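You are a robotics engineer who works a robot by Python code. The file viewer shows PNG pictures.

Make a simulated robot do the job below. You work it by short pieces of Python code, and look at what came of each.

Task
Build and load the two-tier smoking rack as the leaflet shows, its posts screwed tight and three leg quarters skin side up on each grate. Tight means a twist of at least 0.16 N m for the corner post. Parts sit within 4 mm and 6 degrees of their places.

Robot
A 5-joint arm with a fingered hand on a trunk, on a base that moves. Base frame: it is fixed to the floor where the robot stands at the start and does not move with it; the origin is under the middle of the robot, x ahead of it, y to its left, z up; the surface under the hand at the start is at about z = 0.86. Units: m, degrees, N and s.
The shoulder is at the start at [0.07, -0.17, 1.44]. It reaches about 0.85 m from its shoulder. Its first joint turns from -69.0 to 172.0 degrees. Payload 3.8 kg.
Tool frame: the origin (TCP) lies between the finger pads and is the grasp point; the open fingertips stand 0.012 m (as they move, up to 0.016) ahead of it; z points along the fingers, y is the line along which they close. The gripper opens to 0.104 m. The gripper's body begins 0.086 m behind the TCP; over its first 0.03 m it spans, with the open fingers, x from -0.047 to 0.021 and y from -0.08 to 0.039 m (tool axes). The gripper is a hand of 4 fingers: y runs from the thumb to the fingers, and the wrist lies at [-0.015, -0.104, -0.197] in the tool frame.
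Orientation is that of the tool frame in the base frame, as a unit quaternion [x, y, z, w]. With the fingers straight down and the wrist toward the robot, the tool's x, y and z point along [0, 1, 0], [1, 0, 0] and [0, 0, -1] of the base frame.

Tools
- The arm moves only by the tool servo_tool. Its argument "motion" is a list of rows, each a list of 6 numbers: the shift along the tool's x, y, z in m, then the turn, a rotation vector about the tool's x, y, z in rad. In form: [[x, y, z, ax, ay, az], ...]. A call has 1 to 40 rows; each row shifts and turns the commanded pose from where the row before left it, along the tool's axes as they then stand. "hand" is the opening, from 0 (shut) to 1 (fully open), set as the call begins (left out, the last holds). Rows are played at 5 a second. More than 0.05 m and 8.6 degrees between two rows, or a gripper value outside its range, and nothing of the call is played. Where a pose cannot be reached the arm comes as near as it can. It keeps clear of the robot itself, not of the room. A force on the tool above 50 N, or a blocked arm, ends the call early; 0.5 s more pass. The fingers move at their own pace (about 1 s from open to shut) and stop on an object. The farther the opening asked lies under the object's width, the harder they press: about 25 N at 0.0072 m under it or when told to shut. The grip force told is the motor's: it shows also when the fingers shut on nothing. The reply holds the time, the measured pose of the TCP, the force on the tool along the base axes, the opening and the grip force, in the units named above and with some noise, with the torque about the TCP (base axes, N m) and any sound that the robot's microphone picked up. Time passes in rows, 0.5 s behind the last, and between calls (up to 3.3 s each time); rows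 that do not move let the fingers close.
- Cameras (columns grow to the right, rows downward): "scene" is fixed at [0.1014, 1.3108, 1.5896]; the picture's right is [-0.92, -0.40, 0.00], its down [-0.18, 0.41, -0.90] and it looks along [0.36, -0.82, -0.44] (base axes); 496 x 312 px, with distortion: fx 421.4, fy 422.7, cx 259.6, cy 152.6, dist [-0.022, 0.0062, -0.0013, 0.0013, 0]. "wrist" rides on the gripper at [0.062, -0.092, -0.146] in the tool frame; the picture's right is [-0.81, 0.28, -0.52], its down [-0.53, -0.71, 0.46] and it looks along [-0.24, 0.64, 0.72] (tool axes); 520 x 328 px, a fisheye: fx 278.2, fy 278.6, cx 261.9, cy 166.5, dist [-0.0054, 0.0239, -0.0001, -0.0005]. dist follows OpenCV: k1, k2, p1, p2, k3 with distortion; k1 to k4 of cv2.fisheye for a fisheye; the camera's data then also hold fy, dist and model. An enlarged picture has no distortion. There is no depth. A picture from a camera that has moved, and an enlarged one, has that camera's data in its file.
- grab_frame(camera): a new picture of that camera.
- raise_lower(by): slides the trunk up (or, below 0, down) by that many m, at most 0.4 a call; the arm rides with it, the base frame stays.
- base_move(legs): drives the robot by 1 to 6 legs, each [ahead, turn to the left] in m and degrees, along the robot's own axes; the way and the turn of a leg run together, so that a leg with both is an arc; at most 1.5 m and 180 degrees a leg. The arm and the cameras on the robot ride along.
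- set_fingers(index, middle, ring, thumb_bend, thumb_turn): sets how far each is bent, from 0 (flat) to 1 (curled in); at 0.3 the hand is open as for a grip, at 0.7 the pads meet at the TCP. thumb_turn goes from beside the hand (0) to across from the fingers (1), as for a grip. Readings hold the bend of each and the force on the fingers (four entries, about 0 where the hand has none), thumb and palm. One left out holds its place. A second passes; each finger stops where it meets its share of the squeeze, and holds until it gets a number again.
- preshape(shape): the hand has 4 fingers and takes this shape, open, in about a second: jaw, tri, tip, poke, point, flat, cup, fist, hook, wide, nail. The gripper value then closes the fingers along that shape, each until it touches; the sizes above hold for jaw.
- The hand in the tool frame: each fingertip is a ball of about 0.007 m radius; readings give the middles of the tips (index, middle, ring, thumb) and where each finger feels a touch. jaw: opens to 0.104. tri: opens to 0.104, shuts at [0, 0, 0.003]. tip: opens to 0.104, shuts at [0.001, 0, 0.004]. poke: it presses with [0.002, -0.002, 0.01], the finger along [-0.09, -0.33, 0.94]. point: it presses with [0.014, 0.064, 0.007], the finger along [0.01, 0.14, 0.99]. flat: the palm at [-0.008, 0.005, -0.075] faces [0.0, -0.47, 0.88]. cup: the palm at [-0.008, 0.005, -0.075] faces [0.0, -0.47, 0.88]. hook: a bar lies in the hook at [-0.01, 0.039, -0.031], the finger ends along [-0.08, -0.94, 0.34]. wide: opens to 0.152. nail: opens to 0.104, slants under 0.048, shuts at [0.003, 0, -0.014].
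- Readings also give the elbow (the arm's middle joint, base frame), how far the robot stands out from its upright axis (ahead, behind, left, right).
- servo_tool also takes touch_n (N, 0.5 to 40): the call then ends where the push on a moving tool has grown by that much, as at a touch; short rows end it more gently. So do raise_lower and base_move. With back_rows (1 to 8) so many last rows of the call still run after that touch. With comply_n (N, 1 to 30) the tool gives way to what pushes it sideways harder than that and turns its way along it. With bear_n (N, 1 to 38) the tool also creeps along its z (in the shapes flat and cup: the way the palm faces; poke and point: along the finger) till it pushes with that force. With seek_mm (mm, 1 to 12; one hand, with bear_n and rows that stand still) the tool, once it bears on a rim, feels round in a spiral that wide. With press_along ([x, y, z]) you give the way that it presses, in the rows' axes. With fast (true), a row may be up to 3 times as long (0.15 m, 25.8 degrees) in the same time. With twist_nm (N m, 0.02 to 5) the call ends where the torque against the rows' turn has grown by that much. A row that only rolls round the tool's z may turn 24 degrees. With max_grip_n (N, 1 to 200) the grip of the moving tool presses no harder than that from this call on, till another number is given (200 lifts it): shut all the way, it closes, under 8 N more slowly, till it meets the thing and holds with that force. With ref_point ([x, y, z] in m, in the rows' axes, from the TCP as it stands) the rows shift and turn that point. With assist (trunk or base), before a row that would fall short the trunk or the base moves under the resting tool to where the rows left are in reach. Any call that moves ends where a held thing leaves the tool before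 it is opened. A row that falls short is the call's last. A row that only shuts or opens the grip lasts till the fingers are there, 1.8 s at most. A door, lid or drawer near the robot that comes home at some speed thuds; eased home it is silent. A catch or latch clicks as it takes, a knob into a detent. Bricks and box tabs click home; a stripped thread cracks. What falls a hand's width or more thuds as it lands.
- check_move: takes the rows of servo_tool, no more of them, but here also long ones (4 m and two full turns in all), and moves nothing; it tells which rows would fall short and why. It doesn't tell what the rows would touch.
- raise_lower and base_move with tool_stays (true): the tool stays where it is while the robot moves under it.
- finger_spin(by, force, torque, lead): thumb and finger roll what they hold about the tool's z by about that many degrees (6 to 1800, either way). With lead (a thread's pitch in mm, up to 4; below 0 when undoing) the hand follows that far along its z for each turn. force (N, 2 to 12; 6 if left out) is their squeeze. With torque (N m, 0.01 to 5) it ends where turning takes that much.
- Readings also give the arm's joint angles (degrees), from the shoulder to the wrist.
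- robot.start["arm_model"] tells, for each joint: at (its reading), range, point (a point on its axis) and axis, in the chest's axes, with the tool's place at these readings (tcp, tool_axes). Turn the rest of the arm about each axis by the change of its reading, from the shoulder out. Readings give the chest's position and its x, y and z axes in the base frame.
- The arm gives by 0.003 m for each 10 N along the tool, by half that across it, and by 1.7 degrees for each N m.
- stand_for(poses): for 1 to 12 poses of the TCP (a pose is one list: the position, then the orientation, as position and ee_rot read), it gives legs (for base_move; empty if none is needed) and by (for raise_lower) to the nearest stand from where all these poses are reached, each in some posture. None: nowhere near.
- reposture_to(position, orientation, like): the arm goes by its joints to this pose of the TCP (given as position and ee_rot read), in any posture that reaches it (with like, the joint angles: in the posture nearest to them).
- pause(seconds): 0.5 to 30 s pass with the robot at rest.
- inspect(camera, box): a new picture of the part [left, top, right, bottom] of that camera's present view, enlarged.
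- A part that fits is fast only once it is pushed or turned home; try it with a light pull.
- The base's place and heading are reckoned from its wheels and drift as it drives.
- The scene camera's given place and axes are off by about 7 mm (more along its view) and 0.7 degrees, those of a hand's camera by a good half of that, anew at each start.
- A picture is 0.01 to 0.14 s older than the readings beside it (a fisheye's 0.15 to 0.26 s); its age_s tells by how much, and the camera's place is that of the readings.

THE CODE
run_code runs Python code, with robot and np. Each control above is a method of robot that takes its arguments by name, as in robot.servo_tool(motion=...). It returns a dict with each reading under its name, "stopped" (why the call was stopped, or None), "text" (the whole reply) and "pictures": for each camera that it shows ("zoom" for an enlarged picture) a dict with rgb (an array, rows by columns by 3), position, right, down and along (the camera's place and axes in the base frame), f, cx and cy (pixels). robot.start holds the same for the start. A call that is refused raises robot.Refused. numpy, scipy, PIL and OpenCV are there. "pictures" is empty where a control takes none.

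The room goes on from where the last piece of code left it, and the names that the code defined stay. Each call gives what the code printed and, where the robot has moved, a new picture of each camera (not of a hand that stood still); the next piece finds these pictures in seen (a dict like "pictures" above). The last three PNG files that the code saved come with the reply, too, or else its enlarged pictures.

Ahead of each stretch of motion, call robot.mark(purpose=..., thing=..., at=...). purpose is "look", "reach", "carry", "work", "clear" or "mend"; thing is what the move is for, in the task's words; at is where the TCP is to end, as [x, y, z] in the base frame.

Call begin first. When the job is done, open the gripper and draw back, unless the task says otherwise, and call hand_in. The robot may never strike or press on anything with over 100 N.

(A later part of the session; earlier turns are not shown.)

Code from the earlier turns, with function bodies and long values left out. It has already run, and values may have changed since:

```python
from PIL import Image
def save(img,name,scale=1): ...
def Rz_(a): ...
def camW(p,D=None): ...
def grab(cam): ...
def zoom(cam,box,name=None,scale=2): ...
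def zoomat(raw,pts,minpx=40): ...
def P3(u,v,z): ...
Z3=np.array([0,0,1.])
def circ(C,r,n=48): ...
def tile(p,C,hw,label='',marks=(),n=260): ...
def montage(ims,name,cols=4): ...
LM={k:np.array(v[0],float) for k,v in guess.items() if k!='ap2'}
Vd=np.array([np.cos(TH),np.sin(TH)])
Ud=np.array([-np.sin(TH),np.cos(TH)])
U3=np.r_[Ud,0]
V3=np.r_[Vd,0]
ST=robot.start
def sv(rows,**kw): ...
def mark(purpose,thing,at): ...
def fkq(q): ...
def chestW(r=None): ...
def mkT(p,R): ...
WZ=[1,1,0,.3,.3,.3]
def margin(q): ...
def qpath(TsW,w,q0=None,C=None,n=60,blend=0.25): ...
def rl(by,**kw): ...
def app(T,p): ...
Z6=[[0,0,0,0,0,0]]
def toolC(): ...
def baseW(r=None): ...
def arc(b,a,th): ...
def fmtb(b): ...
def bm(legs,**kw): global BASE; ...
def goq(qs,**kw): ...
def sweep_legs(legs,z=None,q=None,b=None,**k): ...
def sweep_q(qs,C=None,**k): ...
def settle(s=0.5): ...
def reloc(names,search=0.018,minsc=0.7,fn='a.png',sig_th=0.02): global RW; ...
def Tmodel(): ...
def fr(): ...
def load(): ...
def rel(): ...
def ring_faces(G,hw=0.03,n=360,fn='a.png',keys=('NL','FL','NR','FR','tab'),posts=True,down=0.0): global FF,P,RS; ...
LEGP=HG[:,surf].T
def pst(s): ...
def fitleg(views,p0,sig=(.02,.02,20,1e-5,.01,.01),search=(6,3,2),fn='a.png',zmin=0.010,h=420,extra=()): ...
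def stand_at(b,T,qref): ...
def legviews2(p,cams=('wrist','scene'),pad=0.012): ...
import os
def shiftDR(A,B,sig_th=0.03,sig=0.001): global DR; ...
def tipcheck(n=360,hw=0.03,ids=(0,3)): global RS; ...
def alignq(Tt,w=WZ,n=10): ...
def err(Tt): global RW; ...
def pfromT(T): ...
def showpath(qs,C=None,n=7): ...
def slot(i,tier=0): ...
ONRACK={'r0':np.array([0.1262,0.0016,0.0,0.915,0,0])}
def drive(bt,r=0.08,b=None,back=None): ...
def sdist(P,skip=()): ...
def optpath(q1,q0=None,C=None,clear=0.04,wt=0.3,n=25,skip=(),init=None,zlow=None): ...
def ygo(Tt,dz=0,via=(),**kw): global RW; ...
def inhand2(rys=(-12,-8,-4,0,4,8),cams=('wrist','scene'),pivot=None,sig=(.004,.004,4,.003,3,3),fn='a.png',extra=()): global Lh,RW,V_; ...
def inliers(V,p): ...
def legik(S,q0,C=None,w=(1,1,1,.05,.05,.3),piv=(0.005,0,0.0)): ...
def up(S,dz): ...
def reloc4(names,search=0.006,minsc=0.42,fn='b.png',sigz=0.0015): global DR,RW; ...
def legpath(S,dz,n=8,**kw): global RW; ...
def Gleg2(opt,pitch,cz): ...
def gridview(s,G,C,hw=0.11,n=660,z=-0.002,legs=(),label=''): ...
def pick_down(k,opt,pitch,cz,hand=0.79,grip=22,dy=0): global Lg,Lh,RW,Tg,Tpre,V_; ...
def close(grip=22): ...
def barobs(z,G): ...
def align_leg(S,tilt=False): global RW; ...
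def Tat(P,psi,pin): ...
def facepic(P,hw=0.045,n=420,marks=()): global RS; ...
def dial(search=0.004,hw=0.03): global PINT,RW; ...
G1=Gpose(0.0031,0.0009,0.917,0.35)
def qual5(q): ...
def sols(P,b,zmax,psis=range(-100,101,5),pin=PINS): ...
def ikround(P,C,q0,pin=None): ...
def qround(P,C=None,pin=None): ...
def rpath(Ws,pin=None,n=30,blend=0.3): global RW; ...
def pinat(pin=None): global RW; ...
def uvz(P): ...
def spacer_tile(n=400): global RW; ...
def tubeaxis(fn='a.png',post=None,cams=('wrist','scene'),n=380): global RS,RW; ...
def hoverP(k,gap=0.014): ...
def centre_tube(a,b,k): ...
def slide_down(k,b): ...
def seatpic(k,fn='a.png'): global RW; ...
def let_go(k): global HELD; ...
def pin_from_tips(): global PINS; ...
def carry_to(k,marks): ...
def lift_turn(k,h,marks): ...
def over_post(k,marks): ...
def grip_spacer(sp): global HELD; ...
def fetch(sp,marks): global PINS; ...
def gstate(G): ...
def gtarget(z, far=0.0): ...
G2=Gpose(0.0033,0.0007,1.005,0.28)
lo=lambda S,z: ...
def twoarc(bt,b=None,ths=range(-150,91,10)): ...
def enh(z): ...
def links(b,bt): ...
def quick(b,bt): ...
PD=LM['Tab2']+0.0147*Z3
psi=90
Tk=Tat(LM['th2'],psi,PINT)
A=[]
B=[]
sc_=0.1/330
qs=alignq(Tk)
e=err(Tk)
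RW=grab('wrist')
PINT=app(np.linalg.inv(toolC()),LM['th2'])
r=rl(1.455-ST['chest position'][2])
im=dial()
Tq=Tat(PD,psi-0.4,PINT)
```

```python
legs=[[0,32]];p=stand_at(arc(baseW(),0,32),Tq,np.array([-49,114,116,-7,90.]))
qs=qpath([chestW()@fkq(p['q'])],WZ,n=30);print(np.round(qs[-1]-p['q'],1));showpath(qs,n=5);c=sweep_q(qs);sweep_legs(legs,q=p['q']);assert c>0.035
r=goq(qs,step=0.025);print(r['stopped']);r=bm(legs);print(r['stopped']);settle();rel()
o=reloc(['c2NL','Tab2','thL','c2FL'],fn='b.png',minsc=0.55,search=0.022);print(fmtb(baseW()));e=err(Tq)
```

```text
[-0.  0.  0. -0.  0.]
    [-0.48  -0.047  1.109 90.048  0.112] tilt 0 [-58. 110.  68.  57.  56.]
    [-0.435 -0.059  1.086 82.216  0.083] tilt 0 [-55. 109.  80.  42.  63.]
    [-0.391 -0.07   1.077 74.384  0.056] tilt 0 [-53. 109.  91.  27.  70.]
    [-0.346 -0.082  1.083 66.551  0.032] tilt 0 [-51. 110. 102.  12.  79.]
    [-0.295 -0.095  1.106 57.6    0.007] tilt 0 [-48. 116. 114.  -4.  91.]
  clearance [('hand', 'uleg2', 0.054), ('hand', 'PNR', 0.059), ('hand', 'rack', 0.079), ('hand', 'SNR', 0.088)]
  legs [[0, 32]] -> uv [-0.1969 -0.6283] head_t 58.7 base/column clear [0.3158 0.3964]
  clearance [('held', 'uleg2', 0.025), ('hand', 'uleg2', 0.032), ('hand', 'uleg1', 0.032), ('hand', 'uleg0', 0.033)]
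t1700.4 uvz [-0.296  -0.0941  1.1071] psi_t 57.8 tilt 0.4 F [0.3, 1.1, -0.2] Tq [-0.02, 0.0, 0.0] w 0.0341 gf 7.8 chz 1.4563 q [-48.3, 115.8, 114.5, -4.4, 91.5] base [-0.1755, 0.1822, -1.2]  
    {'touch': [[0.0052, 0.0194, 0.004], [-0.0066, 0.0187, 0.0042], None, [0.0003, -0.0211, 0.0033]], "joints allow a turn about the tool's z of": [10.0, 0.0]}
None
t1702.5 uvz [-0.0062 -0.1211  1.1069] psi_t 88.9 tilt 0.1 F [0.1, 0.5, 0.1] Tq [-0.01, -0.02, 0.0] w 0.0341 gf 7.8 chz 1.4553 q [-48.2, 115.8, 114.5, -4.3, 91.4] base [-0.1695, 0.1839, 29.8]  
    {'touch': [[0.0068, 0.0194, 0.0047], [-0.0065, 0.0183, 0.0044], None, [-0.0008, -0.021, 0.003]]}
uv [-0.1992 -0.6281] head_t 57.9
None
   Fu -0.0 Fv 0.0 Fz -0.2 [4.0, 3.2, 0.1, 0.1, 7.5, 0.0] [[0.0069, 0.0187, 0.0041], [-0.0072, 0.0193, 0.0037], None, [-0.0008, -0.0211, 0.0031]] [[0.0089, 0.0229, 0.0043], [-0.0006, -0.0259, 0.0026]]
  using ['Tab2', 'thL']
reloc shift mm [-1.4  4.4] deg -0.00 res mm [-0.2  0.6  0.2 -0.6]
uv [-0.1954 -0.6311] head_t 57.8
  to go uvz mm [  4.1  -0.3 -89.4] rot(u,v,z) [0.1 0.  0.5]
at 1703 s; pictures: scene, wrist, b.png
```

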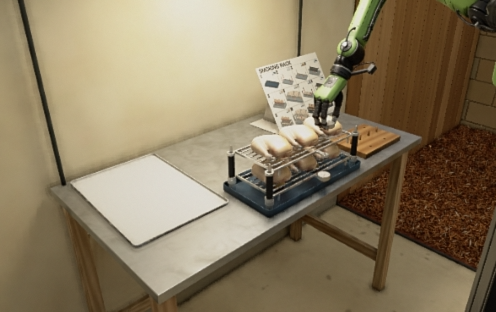

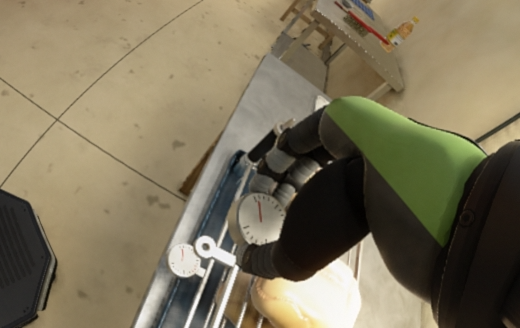

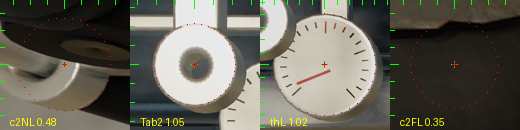

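```python
PINT=np.array([0.0001,0.0003,-0.0019]);Tq=Tat(PD,psi-0.4,PINT)
qs=alignq(Tq);r=goq(qs);e=err(Tq);r=rl(e[2]+0.05);settle()
for i in range(2): o=reloc4(['Tab2','thL','c2NL'])
im=dial();Tq=Tat(PD,psi-0.4,PINT);e=err(Tq)
Pd=app(toolC(),PINT);montage([im,facepic(LM['Tab2']+0.025*Z3,marks=[LM['Tab2'],Pd,Pd-0.0267*Z3])],'a.png')
```

```text
shift mm [ 4.2 -0.6] dz 0.0047 q [-47.8 116.7 114.5  -3.8  92.1]
t1703.7 uvz [ 0.0019 -0.1239  1.1112] psi_t 89.4 tilt 0.2 F [0.6, -0.4, 0.4] Tq [0.02, 0.04, -0.02] w 0.0342 gf 5.1 chz 1.4551 q [-47.8, 116.8, 114.5, -3.8, 92.1] base [-0.1694, 0.1839, 29.8]  
    {'touch': [[0.0055, 0.0195, 0.0039], [-0.0067, 0.0195, 0.0044], None, [0.0015, -0.0209, 0.0029]], "joints allow a turn about the tool's z of": [0.0, 0.0]}
  to go uvz mm [ -0.3   0.9 -94. ] rot(u,v,z) [-0.   0.1 -0.1]
t1704.8 uvz [ 0.0009 -0.1253  1.0681] psi_t 89.5 tilt 0.1 F [0.3, 0.1, -0.4] Tq [-0.02, 0.01, -0.01] w 0.0356 gf 5.6 chz 1.4121 q [-47.7, 116.7, 114.5, -3.8, 92.0] base [-0.1694, 0.1839, 29.8]  
    {'touch': [[0.0061, 0.0183, 0.0044], [-0.0067, 0.0189, 0.0036], None, [0.0005, -0.0213, 0.003]]}
  reloc4 ['Tab2', 'thL'] uvz mm [-0.4  1.1 -0.1] deg -0.00 res [0.6 0.7] bars [0, 0] rms 0.00 DRz -0.0001
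  reloc4 ['Tab2', 'thL', 'c2NL'] uvz mm [ 0.1  0.1 -0.4] deg 0.39 res [0.5 0.6 0.2] bars [0, 0] rms 0.00 DRz -0.0005
  dial uvz [ 0.0025 -0.1277  1.0695] r 19.2 sc 0.57 pin [ 4.   0.6 -1.9]
  to go uvz mm [  0.2   3.4 -49.8] rot(u,v,z) [-0.  -0.  -0.4]
at 1705 s; pictures: scene, wrist, b.png, a.png
```

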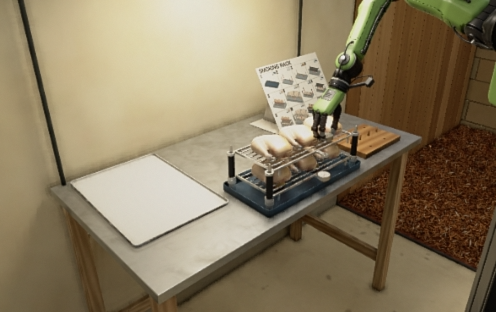

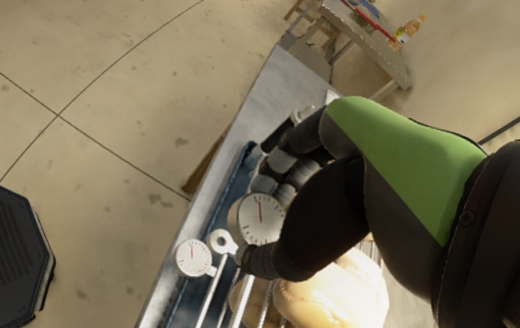

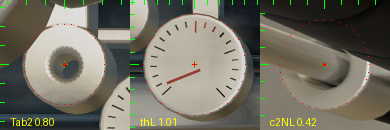

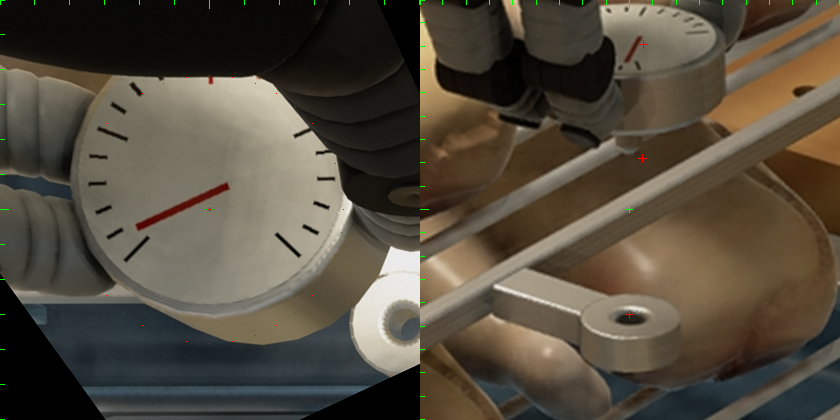

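```python
PINT=np.array([-0.0003,0.0004,-0.0019]);Tq=Tat(PD,psi-0.4,PINT);e=err(Tq)
r=rl(e[2]+0.016);settle();rel()
for i in range(2): o=reloc4(['thL'])
e=err(Tq);Pd=app(toolC(),PINT);z=zoomat(RW,circ(Pd,0.035))
montage([tile(z,Pd,0.03,'',[(Pd,0.02)],n=500),facepic(LM['Tab2']+0.008*Z3,hw=0.03,n=500,marks=[LM['Tab2'],Pd,Pd-0.0267*Z3])],'a.png')
```

```text
to go uvz mm [  0.4  -0.9 -49.8] rot(u,v,z) [-0.  -0.  -0.4]
t1706.4 uvz [ 0.0023 -0.1238  1.0331] psi_t 90.0 tilt 0.1 F [0.9, -0.3, -0.4] Tq [0.03, -0.01, 0.0] w 0.0347 gf 7.5 chz 1.3762 q [-47.7, 116.7, 114.4, -3.7, 92.0] base [-0.1694, 0.1839, 29.8]  
    {'touch': [[0.0066, 0.0191, 0.0038], [-0.0066, 0.019, 0.0056], None, [-0.0015, -0.0215, 0.0031]]}
   Fu 0.0 Fv 0.0 Fz -0.3 [4.0, 3.8, 0.1, 0.0, 7.2, 0.0] [[0.0061, 0.0184, 0.0036], [-0.0075, 0.0188, 0.0042], None, [-0.0004, -0.0209, 0.0025]] [[0.0079, 0.0245, 0.0039], [0.0013, -0.0268, 0.0029]]
  reloc4 ['thL'] uvz mm [ 2.1 -0.1  0.5] deg -0.00 res [0.] bars [0, 0] rms 0.00 DRz 0.0000
  reloc4 ['thL'] uvz mm [ 0. -0.  0.] deg -0.00 res [0.] bars [0, 0] rms 0.00 DRz 0.0000
  to go uvz mm [ -0.1  -0.8 -15.6] rot(u,v,z) [ 0.   0.  -0.5]
at 1707 s; pictures: scene, wrist, b.png, a.png
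```

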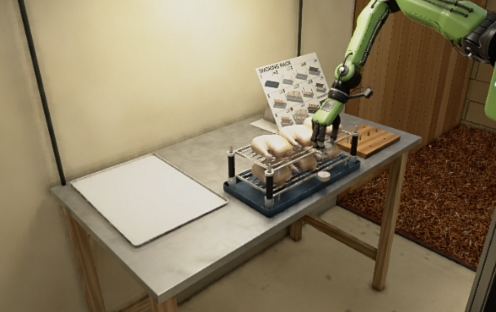

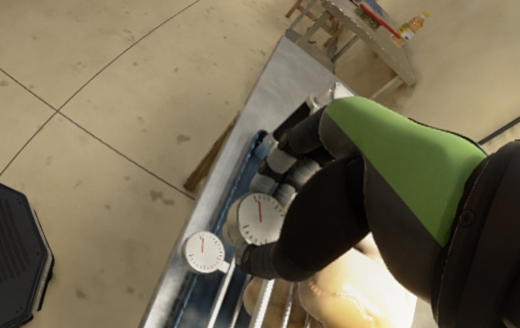

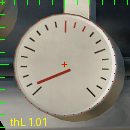

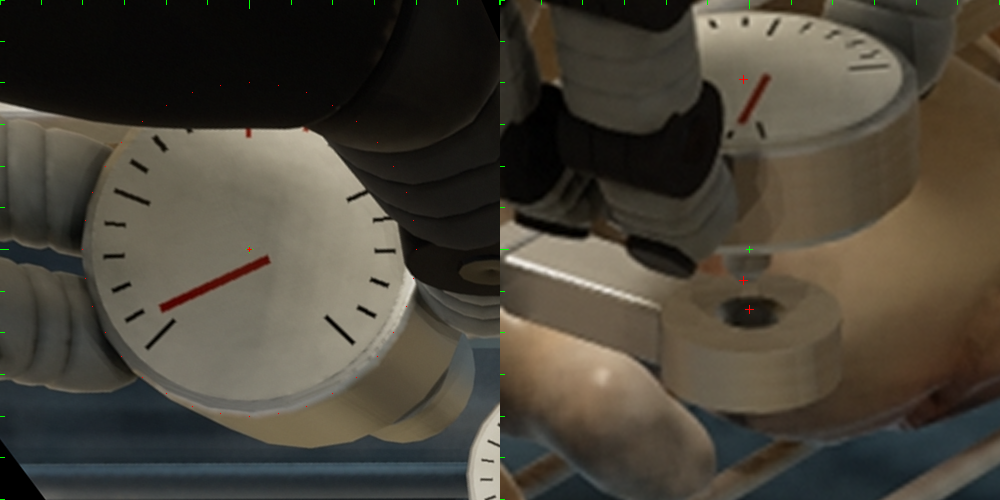

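```python
r=rl(-0.0125,touch_n=4);print(r['stopped'],r.get('heard'));rel();e=err(Tq)
assert e[2]>-0.006
mark('work','thermometer',Tq[:3,3])
r=sv(Z6*2,hand=0,max_grip_n=22);rel()
r=rl(-0.008,touch_n=14);print(r['stopped'],r.get('heard'));rel();settle();e=err(Tq);fr()
Pd=app(toolC(),PINT);z=zoomat(RW,circ(PD,0.035))
montage([tile(z,PD,0.03,'',[(PD,0.02)],n=500),facepic(LM['Tab2']+0.008*Z3,hw=0.03,n=500,marks=[LM['Tab2'],PD])],'a.png')
```

```text
t1708.5 uvz [ 0.0049 -0.1259  1.023 ] psi_t 89.9 tilt 0.1 F [-0.2, -0.6, 1.9] Tq [-0.03, 0.04, 0.0] w 0.0346 gf 8.5 chz 1.3645 q [-47.7, 116.9, 114.6, -3.8, 92.3] base [-0.1694, 0.1839, 29.8] STOP: the force on the tool changed by as much as was asked; the commanded pose is now the measured one
    {'touch': [[0.0056, 0.0193, 0.0042], [-0.0067, 0.0193, 0.0039], None, [-0.0006, -0.0199, 0.0035]]}
the force on the tool changed by as much as was asked; the commanded pose is now the measured one None
   Fu -0.6 Fv 0.1 Fz 1.9 [4.0, 4.1, 0.0, 0.1, 7.9, 0.1] [[0.0056, 0.0193, 0.0042], [-0.0067, 0.0193, 0.0039], None, [-0.0006, -0.0199, 0.0035]] [[0.0081, 0.0235, 0.0035], [0.0004, -0.0273, 0.0028]]
  to go uvz mm [-1.4  0.1 -5.1] rot(u,v,z) [-0.   0.1 -0.5]
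t1709.4 uvz [ 0.0049 -0.1258  1.023 ] psi_t 89.9 tilt 0.1 F [0.2, -0.5, 1.7] Tq [-0.03, 0.01, -0.02] w 0.0312 gf 22.2 chz 1.3645 q [-47.7, 116.9, 114.5, -3.8, 92.3] base [-0.1694, 0.1839, 29.8]  
    {'mean force': [-0.81, -0.43, 2.06], 'touch': [[0.0068, 0.0188, 0.004], [-0.0065, 0.0189, 0.0033], None, [-0.0006, -0.0206, 0.0034]], "joints allow a turn about the tool's z of": [0.0, 0.0]}
   Fu -0.8 Fv -0.5 Fz 2.1 [10.4, 11.0, 0.0, 0.0, 21.3, 0.0] [[0.0068, 0.0188, 0.004], [-0.0065, 0.0189, 0.0033], None, [-0.0006, -0.0206, 0.0034]] [[0.0092, 0.023, 0.0045], [-0.0005, -0.0259, 0.0028]]
t1710.3 uvz [ 0.0046 -0.1249  1.0181] psi_t 90.0 tilt 0.2 F [-1.6, -1.2, 7.5] Tq [0.0, -0.01, 0.02] w 0.0311 gf 22.0 chz 1.3594 q [-47.7, 117.0, 114.5, -3.8, 92.3] base [-0.1694, 0.1839, 29.8]  
    {'touch': [[0.0064, 0.0194, 0.0039], [-0.0074, 0.0192, 0.0034], None, [0.0004, -0.0209, 0.0036]], 'heard': 'snap'}
None snap
   Fu -1.8 Fv -0.8 Fz 7.5 [10.8, 11.1, 0.1, 0.0, 22.2, 0.0] [[0.0064, 0.0194, 0.0039], [-0.0074, 0.0192, 0.0034], None, [0.0004, -0.0209, 0.0036]] [[0.0092, 0.023, 0.0045], [0.0008, -0.0269, 0.0027]]
  to go uvz mm [-1.3  1.1  0.3] rot(u,v,z) [ 0.   0.1 -0.6]
   bend [0.58, 0.58, 1.0, 0.56, 1.0] ff [11.1, 11.6, 0.0, 0.0, 21.9, 0.0] 
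   tips [[0.0092, 0.023, 0.0045], [-0.0088, 0.0236, 0.0037], [-0.0248, -0.0048, -0.0657], [0.0008, -0.0269, 0.0027]] 
   touch [[0.0068, 0.0191, 0.0036], [-0.0068, 0.0193, 0.0042], None, [-0.0005, -0.0215, 0.0031]]
at 1711 s; pictures: scene, wrist, a.png
```

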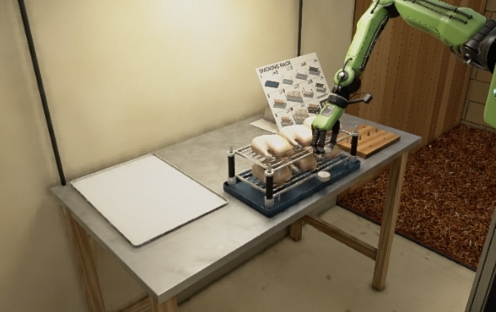

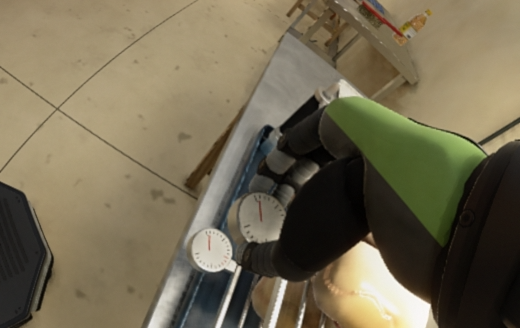

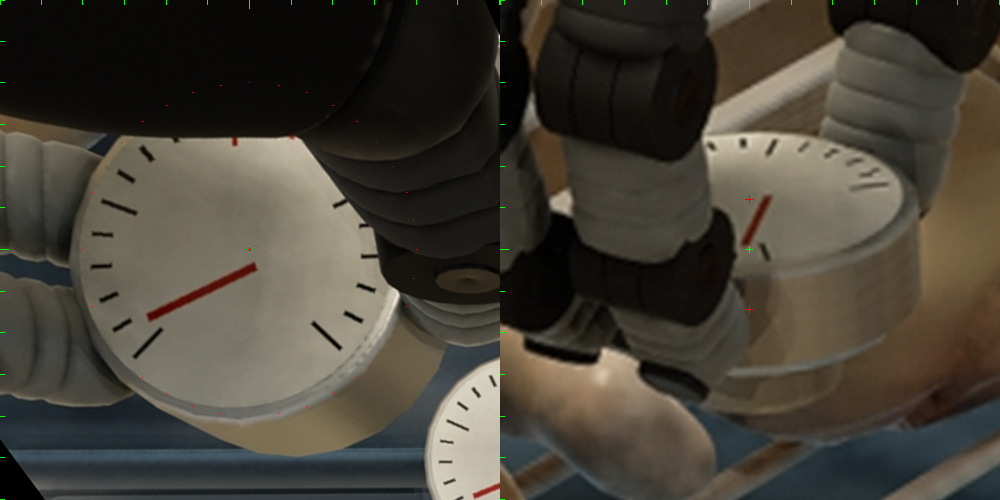

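```python
z0=toolC()[2,3];r=rl(0.0035,touch_n=11);print(r['stopped'],r.get('heard'));settle();load();RW=grab('wrist');print('rise mm',1e3*(toolC()[2,3]-z0))
facepic(LM['Tab2']+0.008*Z3,hw=0.03,n=500,marks=[LM['Tab2'],PD]).save('a.png')
```

```text
t1711.7 uvz [ 0.0035 -0.1242  1.0164] psi_t 90.0 tilt 0.1 F [-0.6, 0.7, 0.0] Tq [0.01, 0.02, 0.0] w 0.0306 gf 22.0 chz 1.3624 q [-47.8, 116.6, 114.6, -3.8, 91.9] base [-0.1694, 0.1839, 29.8]  
    {'touch': [[0.0081, 0.0185, 0.0036], [-0.0072, 0.0198, 0.0045], None, [0.0004, -0.0203, 0.003]]}
None None
   Fz -1.61 Fu 0.50 Fv -1.11  load at u -3.4 v -19.4 mm  Tz -0.01 [10.7, 11.0, 0.1, 0.0, 20.4, 0.1]
rise mm -0.019856706203524865
at 1712 s; pictures: scene, wrist, a.png
```

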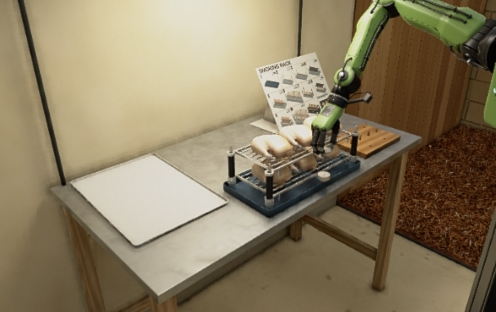

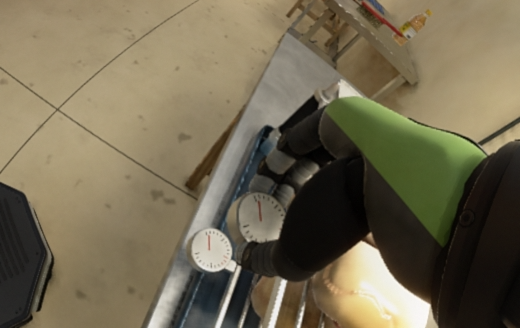

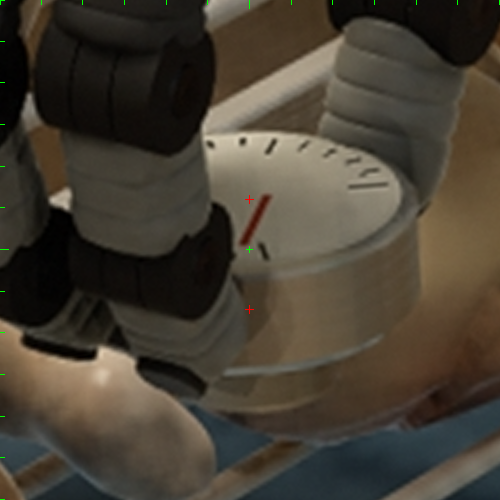

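```python
mark('clear','thermometer',P3(0.003,-0.124,1.14));HELD=np.zeros((0,3))
r=sv(Z6*3,hand=0.6,max_grip_n=200);rel()
r=rl(1.485-ST['chest position'][2]);settle()
RS=grab('scene');z=zoomat(RS,np.array([P3(a,b,c) for a in(-0.24,0.24) for b in(-0.14,0.1) for c in(0.87,1.07)]));save(z['rgb'],'a.png',3)
LM['thU']=PD.copy()
for i in range(2): o=reloc4(['thL','c2NL','thU'])
ims=[facepic(LM['thL']-0.008*Z3,hw=0.03,n=400,marks=[LM['thL']]),facepic(PD-0.008*Z3,hw=0.03,n=400,marks=[PD])]
z=zoomat(RW,circ(PD,0.035));ims.append(tile(z,PD,0.03,'',[(PD,0.02)],n=400));z=zoomat(RW,circ(LM['thL'],0.035));ims.append(tile(z,LM['thL'],0.03,'',[(LM['thL'],0.02)],n=400))
montage(ims,'c.png',4)
```

```text
t1714.0 uvz [ 0.0042 -0.1236  1.0179] psi_t 90.0 tilt 0.0 F [-0.3, -0.7, 0.2] Tq [-0.05, -0.01, 0.01] w 0.0636 gf 0.0 chz 1.3608 q [-47.7, 116.8, 114.5, -3.7, 92.2] base [-0.1694, 0.1839, 29.8]  
    {'mean force': [-0.65, 0.03, -0.14], "joints allow a turn about the tool's z of": [0.0, 0.0]}
   Fu -0.3 Fv -0.6 Fz -0.1 [0.0, 0.0, 0.0, 0.2, 0.0, 0.1] None [[0.0089, 0.0372, 0.0039], [0.0001, -0.0401, 0.0023]]
t1715.9 uvz [ 0.0035 -0.1231  1.1432] psi_t 89.8 tilt 0.1 F [0.0, -0.4, -0.7] Tq [-0.01, 0.02, 0.02] w 0.0636 gf 0.1 chz 1.4854 q [-47.7, 116.9, 114.5, -3.8, 92.2] base [-0.1694, 0.1839, 29.8]  
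  reloc4 ['thL', 'c2NL', 'thU'] uvz mm [-3.6 -2.1  6.9] deg -0.24 res [0.5 1.6 1.6] bars [0, 0] rms 0.00 DRz 0.0069
  reloc4 ['thL', 'c2NL', 'thU'] uvz mm [ 0.  -0.  -0.1] deg -0.05 res [0.5 1.6 1.5] bars [0, 0] rms 0.00 DRz 0.0068
at 1716 s; pictures: scene, wrist, a.png, b.png, c.png
```

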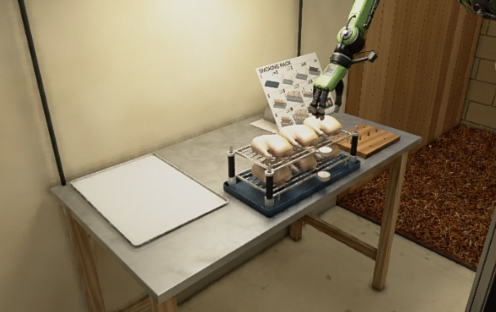

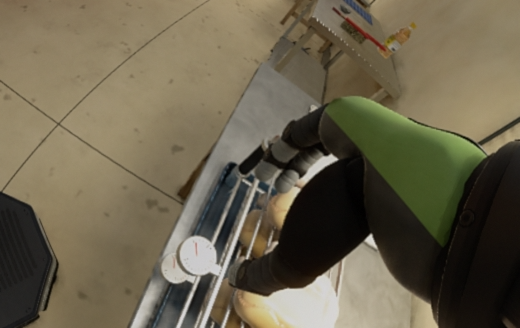

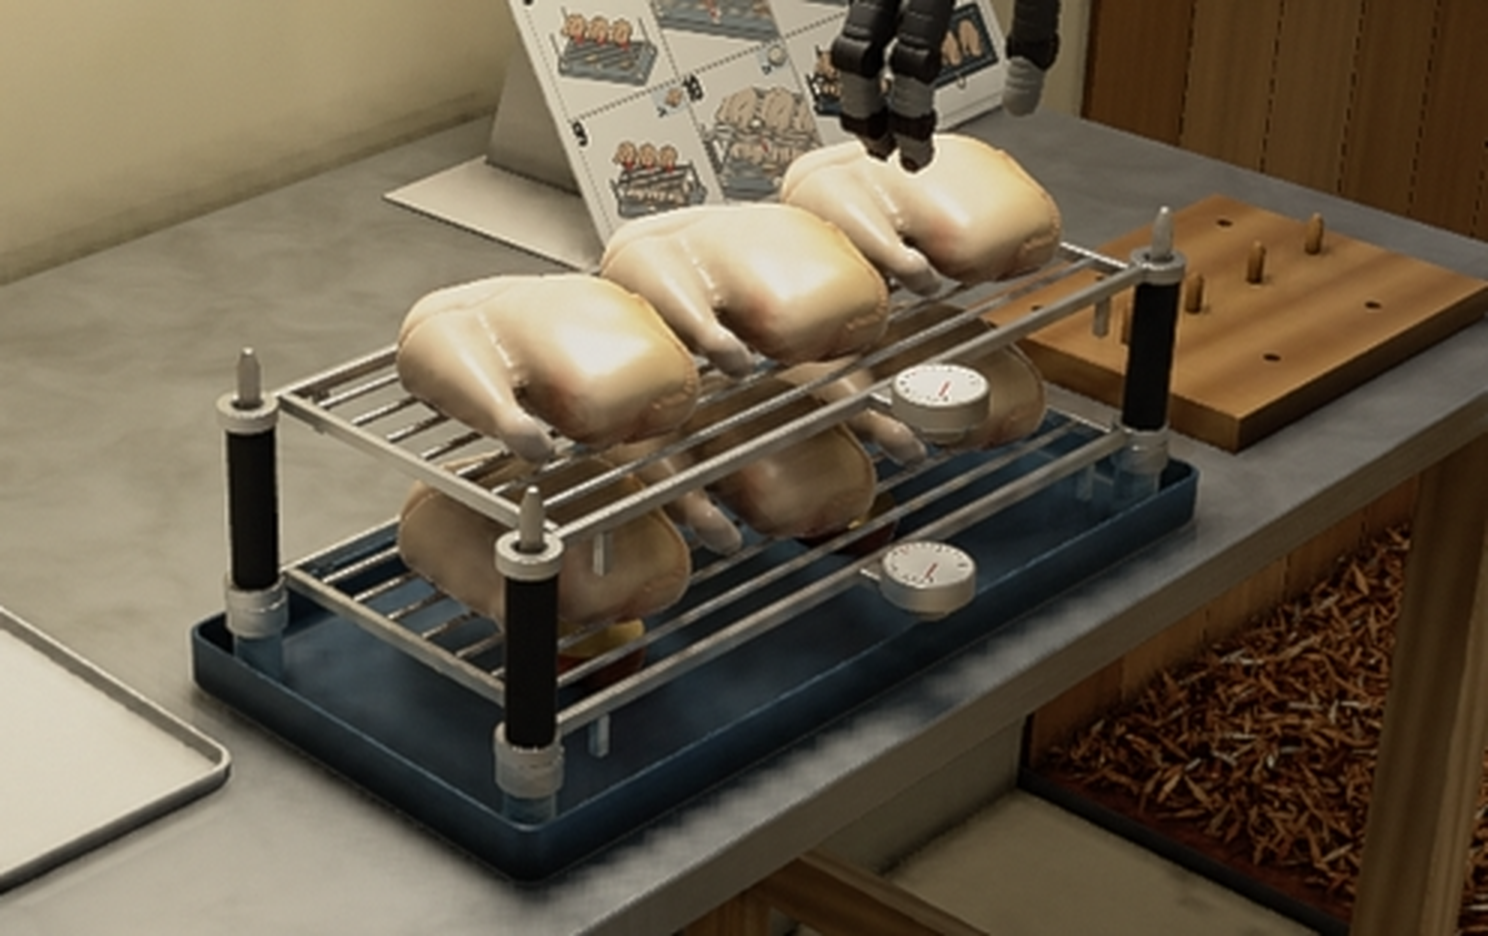

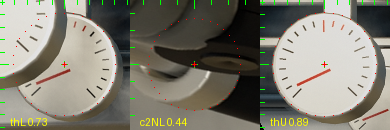

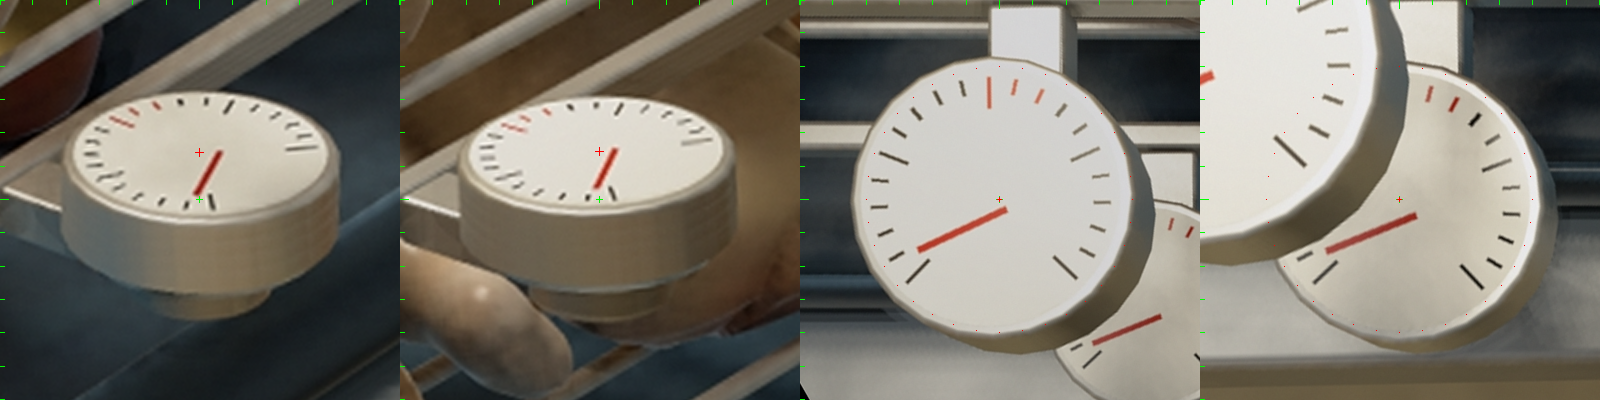

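```python
ims=[]
for tier,names in((1,('u0','u1','u2')),(0,('r0','r1','r2'))):
    for i,k_ in enumerate(names):
        p=np.r_[ONRACK[k_][:3],1.003 if tier else 0.915,0,0];V_=legviews2(p,('scene',),pad=0.016);print(k_,'place',np.round(pfromT(slot(i,tier))[:3],4),end='')
        g=fitleg(V_,p,sig=(.001,.001,1,.0005,0.5,0.5),search=(3,2),fn='t.png',h=330);ims.append(Image.open('t.png').copy())
os.remove('t.png');montage(ims,'a.png',3)
ring_faces(G2,hw=0.03,fn='b.png',n=300);ring_faces(G1,hw=0.03,fn='c.png',n=300,posts=False)
```

```text
u0 place [ 0.1269 -0.0003  0.45  ]  leg u 0.1283 v 0.0003 yaw 0.5 z 1.0030 rx 0.0 ry -0.0 n [18] med 0.82 mm
u1 place [0.0029 0.0003 0.45  ]  leg u 0.0048 v 0.0000 yaw -1.0 z 1.0030 rx 0.0 ry -0.0 n [5] med 0.55 mm
u2 place [-0.1211  0.001   0.45  ]  leg u -0.1214 v 0.0012 yaw 1.0 z 1.0022 rx 0.0 ry 0.0 n [29] med 0.60 mm
r0 place [ 0.1268 -0.0003  0.45  ]  leg u 0.1272 v 0.0016 yaw -0.1 z 0.9150 rx -0.0 ry -0.0 n [27] med 0.32 mm
r1 place [0.0028 0.0004 0.45  ]  leg u 0.0054 v -0.0012 yaw -2.0 z 0.9149 rx 0.0 ry 0.0 n [17] med 0.63 mm
r2 place [-0.1212  0.0012  0.45  ]  leg u -0.1196 v -0.0015 yaw 0.9 z 0.9150 rx 0.0 ry 0.0 n [7] med 0.38 mm
at 1716 s; pictures: a.png, b.png, c.png
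```

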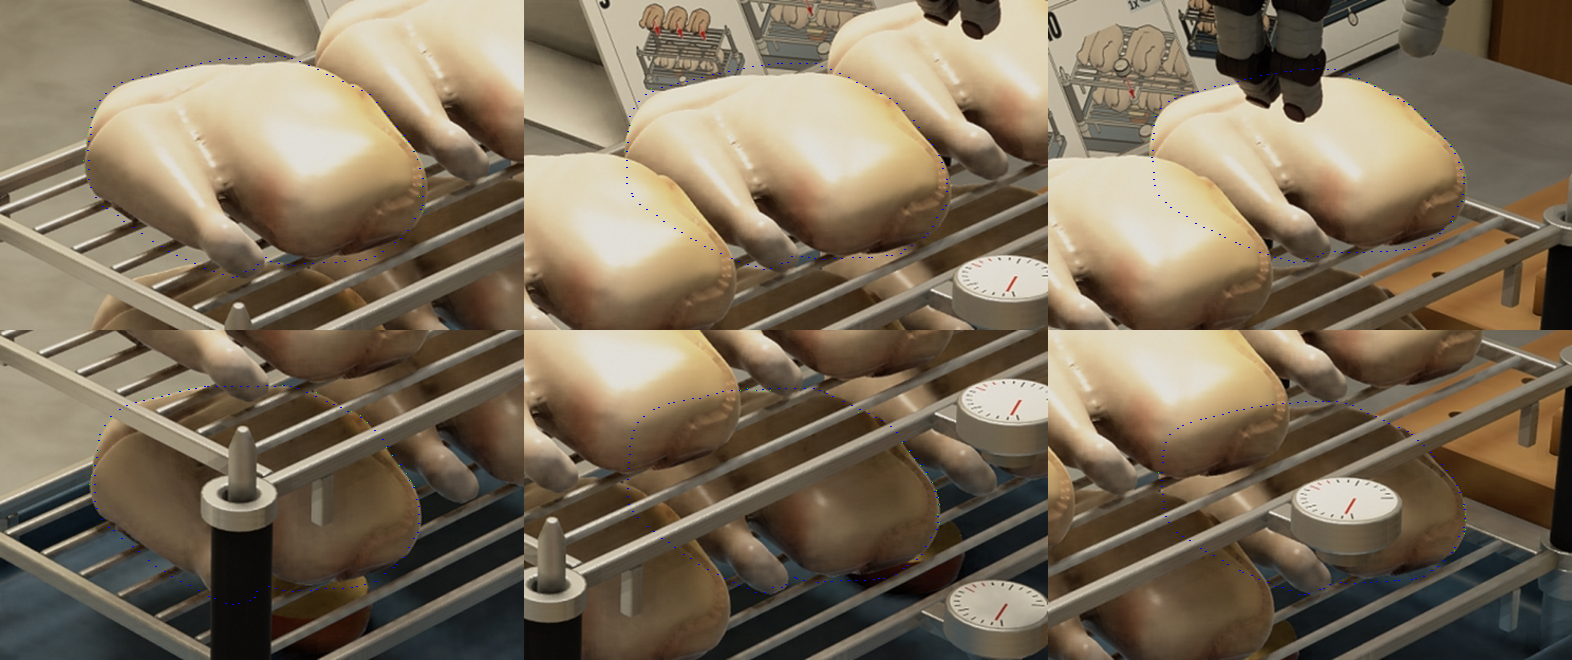

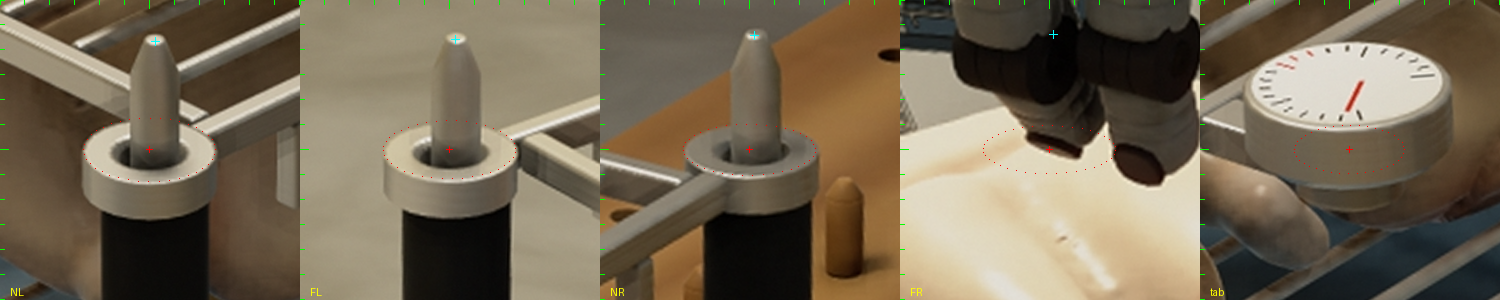

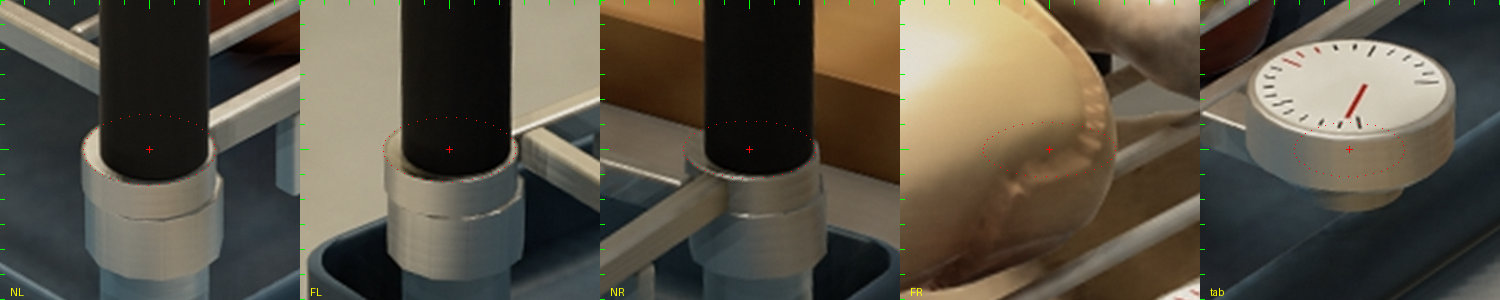

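```python
RS=grab('scene')
# hock tip and thigh point in the leg frame
hk=LEGP[np.argmin(LEGP[:,1]+0.8*LEGP[:,0])];print(hk)
o_=camW(RS)[:3,3];ims=[]
for which in('hock','thigh'):
    for tier in(1,0):
        for i in range(3):
            T=slot(i,tier);P=LEGP@T[:3,:3].T+T[:3,3];c=P.mean(0);dd=(c-o_)/np.linalg.norm(c-o_);ex=np.cross(dd,Z3);ex/=np.linalg.norm(ex)
            X=app(T,[-0.038,-0.058,0.022]) if which=='hock' else P[np.argmax(P@ex)]
            ims.append(facepic(X,hw=0.02,n=280,marks=[X]))
montage(ims,'a.png',6)
```

```text
[-0.051 -0.048  0.02 ]
at 1716 s; pictures: a.png
```

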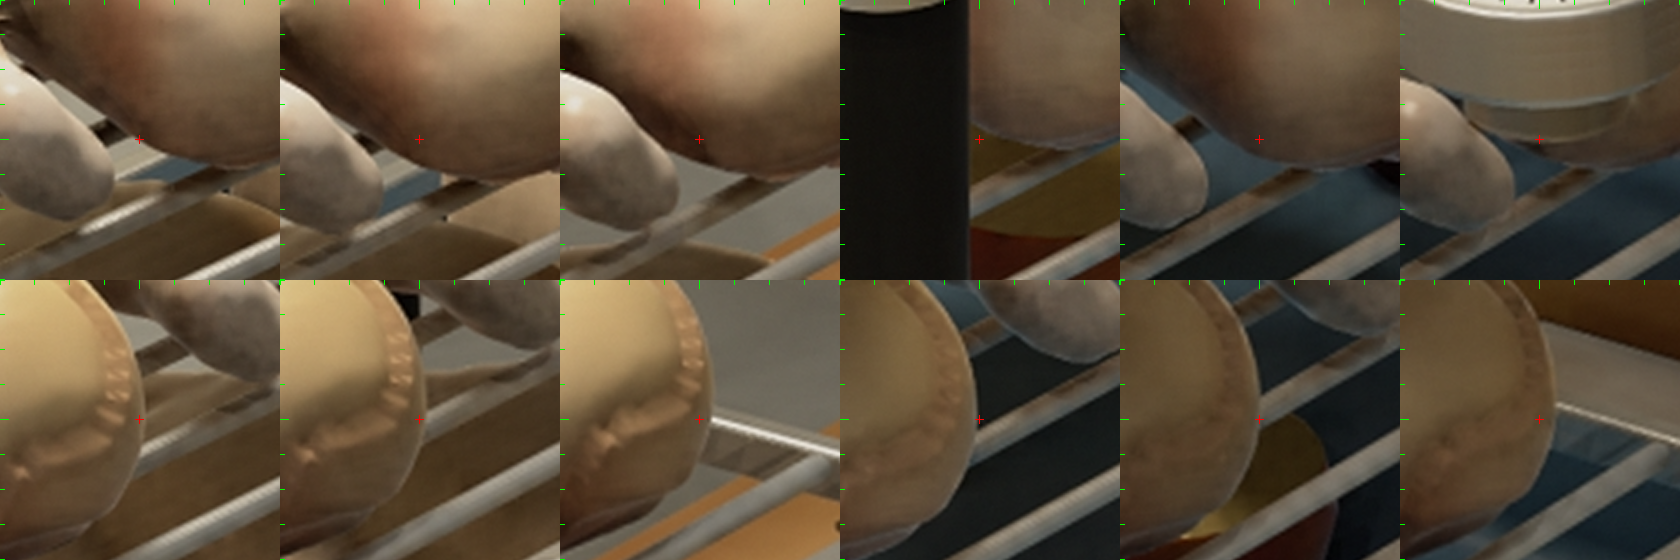

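```python
T=Tmodel();M=mkT(T[:3,3]-0.12*V3-0.08*U3,Rz_(np.radians(-8))@T[:3,:3])
qs=qpath([M],WZ,n=16);showpath(qs,n=4);c=sweep_q(qs);print(min(map(margin,qs)));assert c>0.04 and min(map(margin,qs))>2
mark('clear','smoking rack',(chestW()@fkq(qs[-1]))[:3,3])
r=goq(qs,hand=1.0);print(r['stopped']);settle()
RS=grab('scene');z=zoom('scene',[170,50,430,230]);save(z['rgb'],'a.png',3)
```

```text
[ 0.001 -0.126  1.149 89.606 -0.077] tilt 0 [-48. 117. 114.  -4.  92.]
    [-0.025 -0.166  1.123 86.939 -0.077] tilt 0 [-50. 110. 123. -15.  87.]
    [-0.052 -0.206  1.108 84.273 -0.077] tilt 0 [-53. 102. 130. -24.  81.]
    [-0.079 -0.246  1.099 81.606 -0.077] tilt 0 [-55.  92. 137. -33.  73.]
  clearance [('hand', 'uleg1', 0.065), ('hand', 'uleg0', 0.067), ('hand', 'uleg2', 0.068), ('hand', 'tab2', 0.093)]
6.595511339553212
t1718.3 uvz [-0.0802 -0.2476  1.0987] psi_t 81.5 tilt 0.1 F [-0.1, 0.2, 0.0] Tq [0.02, -0.02, 0.01] w 0.0966 gf 0.0 chz 1.4855 q [-54.9, 91.8, 137.6, -33.7, 72.7] base [-0.1694, 0.1839, 29.8]  
    {"joints allow a turn about the tool's z of": [0.0, 0.0]}
None
at 1721 s; pictures: scene, wrist, a.png
```

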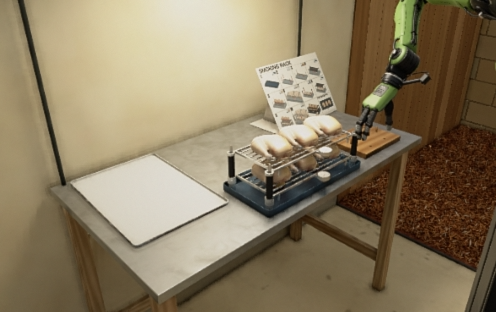

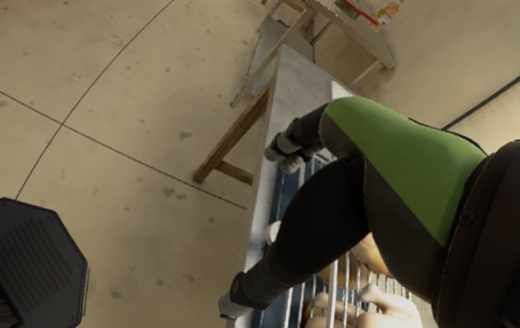

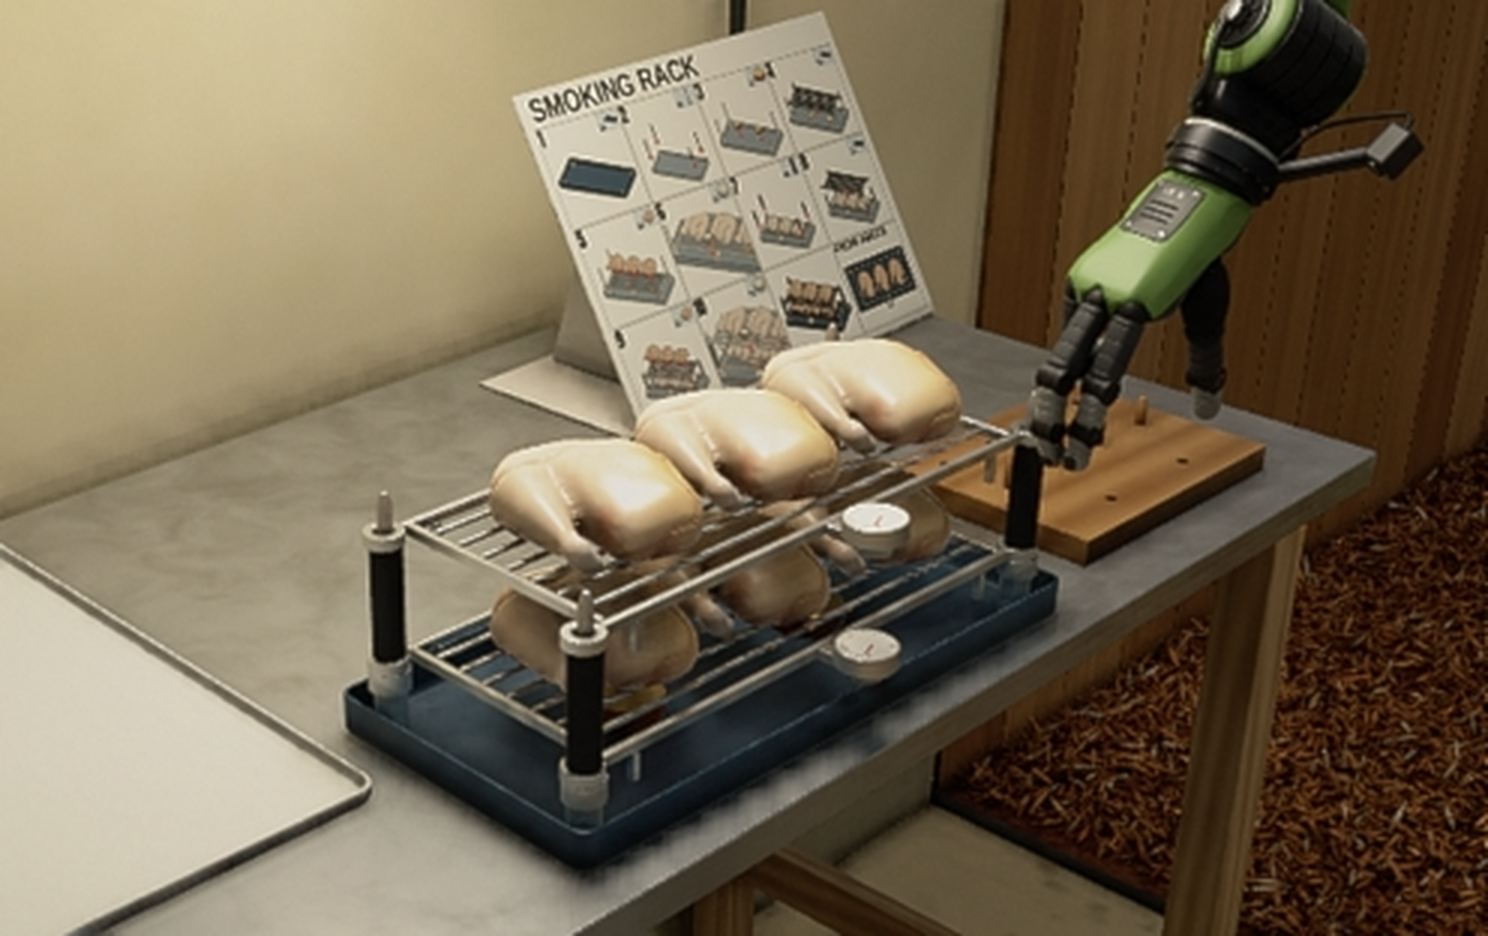

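Request:
hand_in()

```text
Handed in.
```

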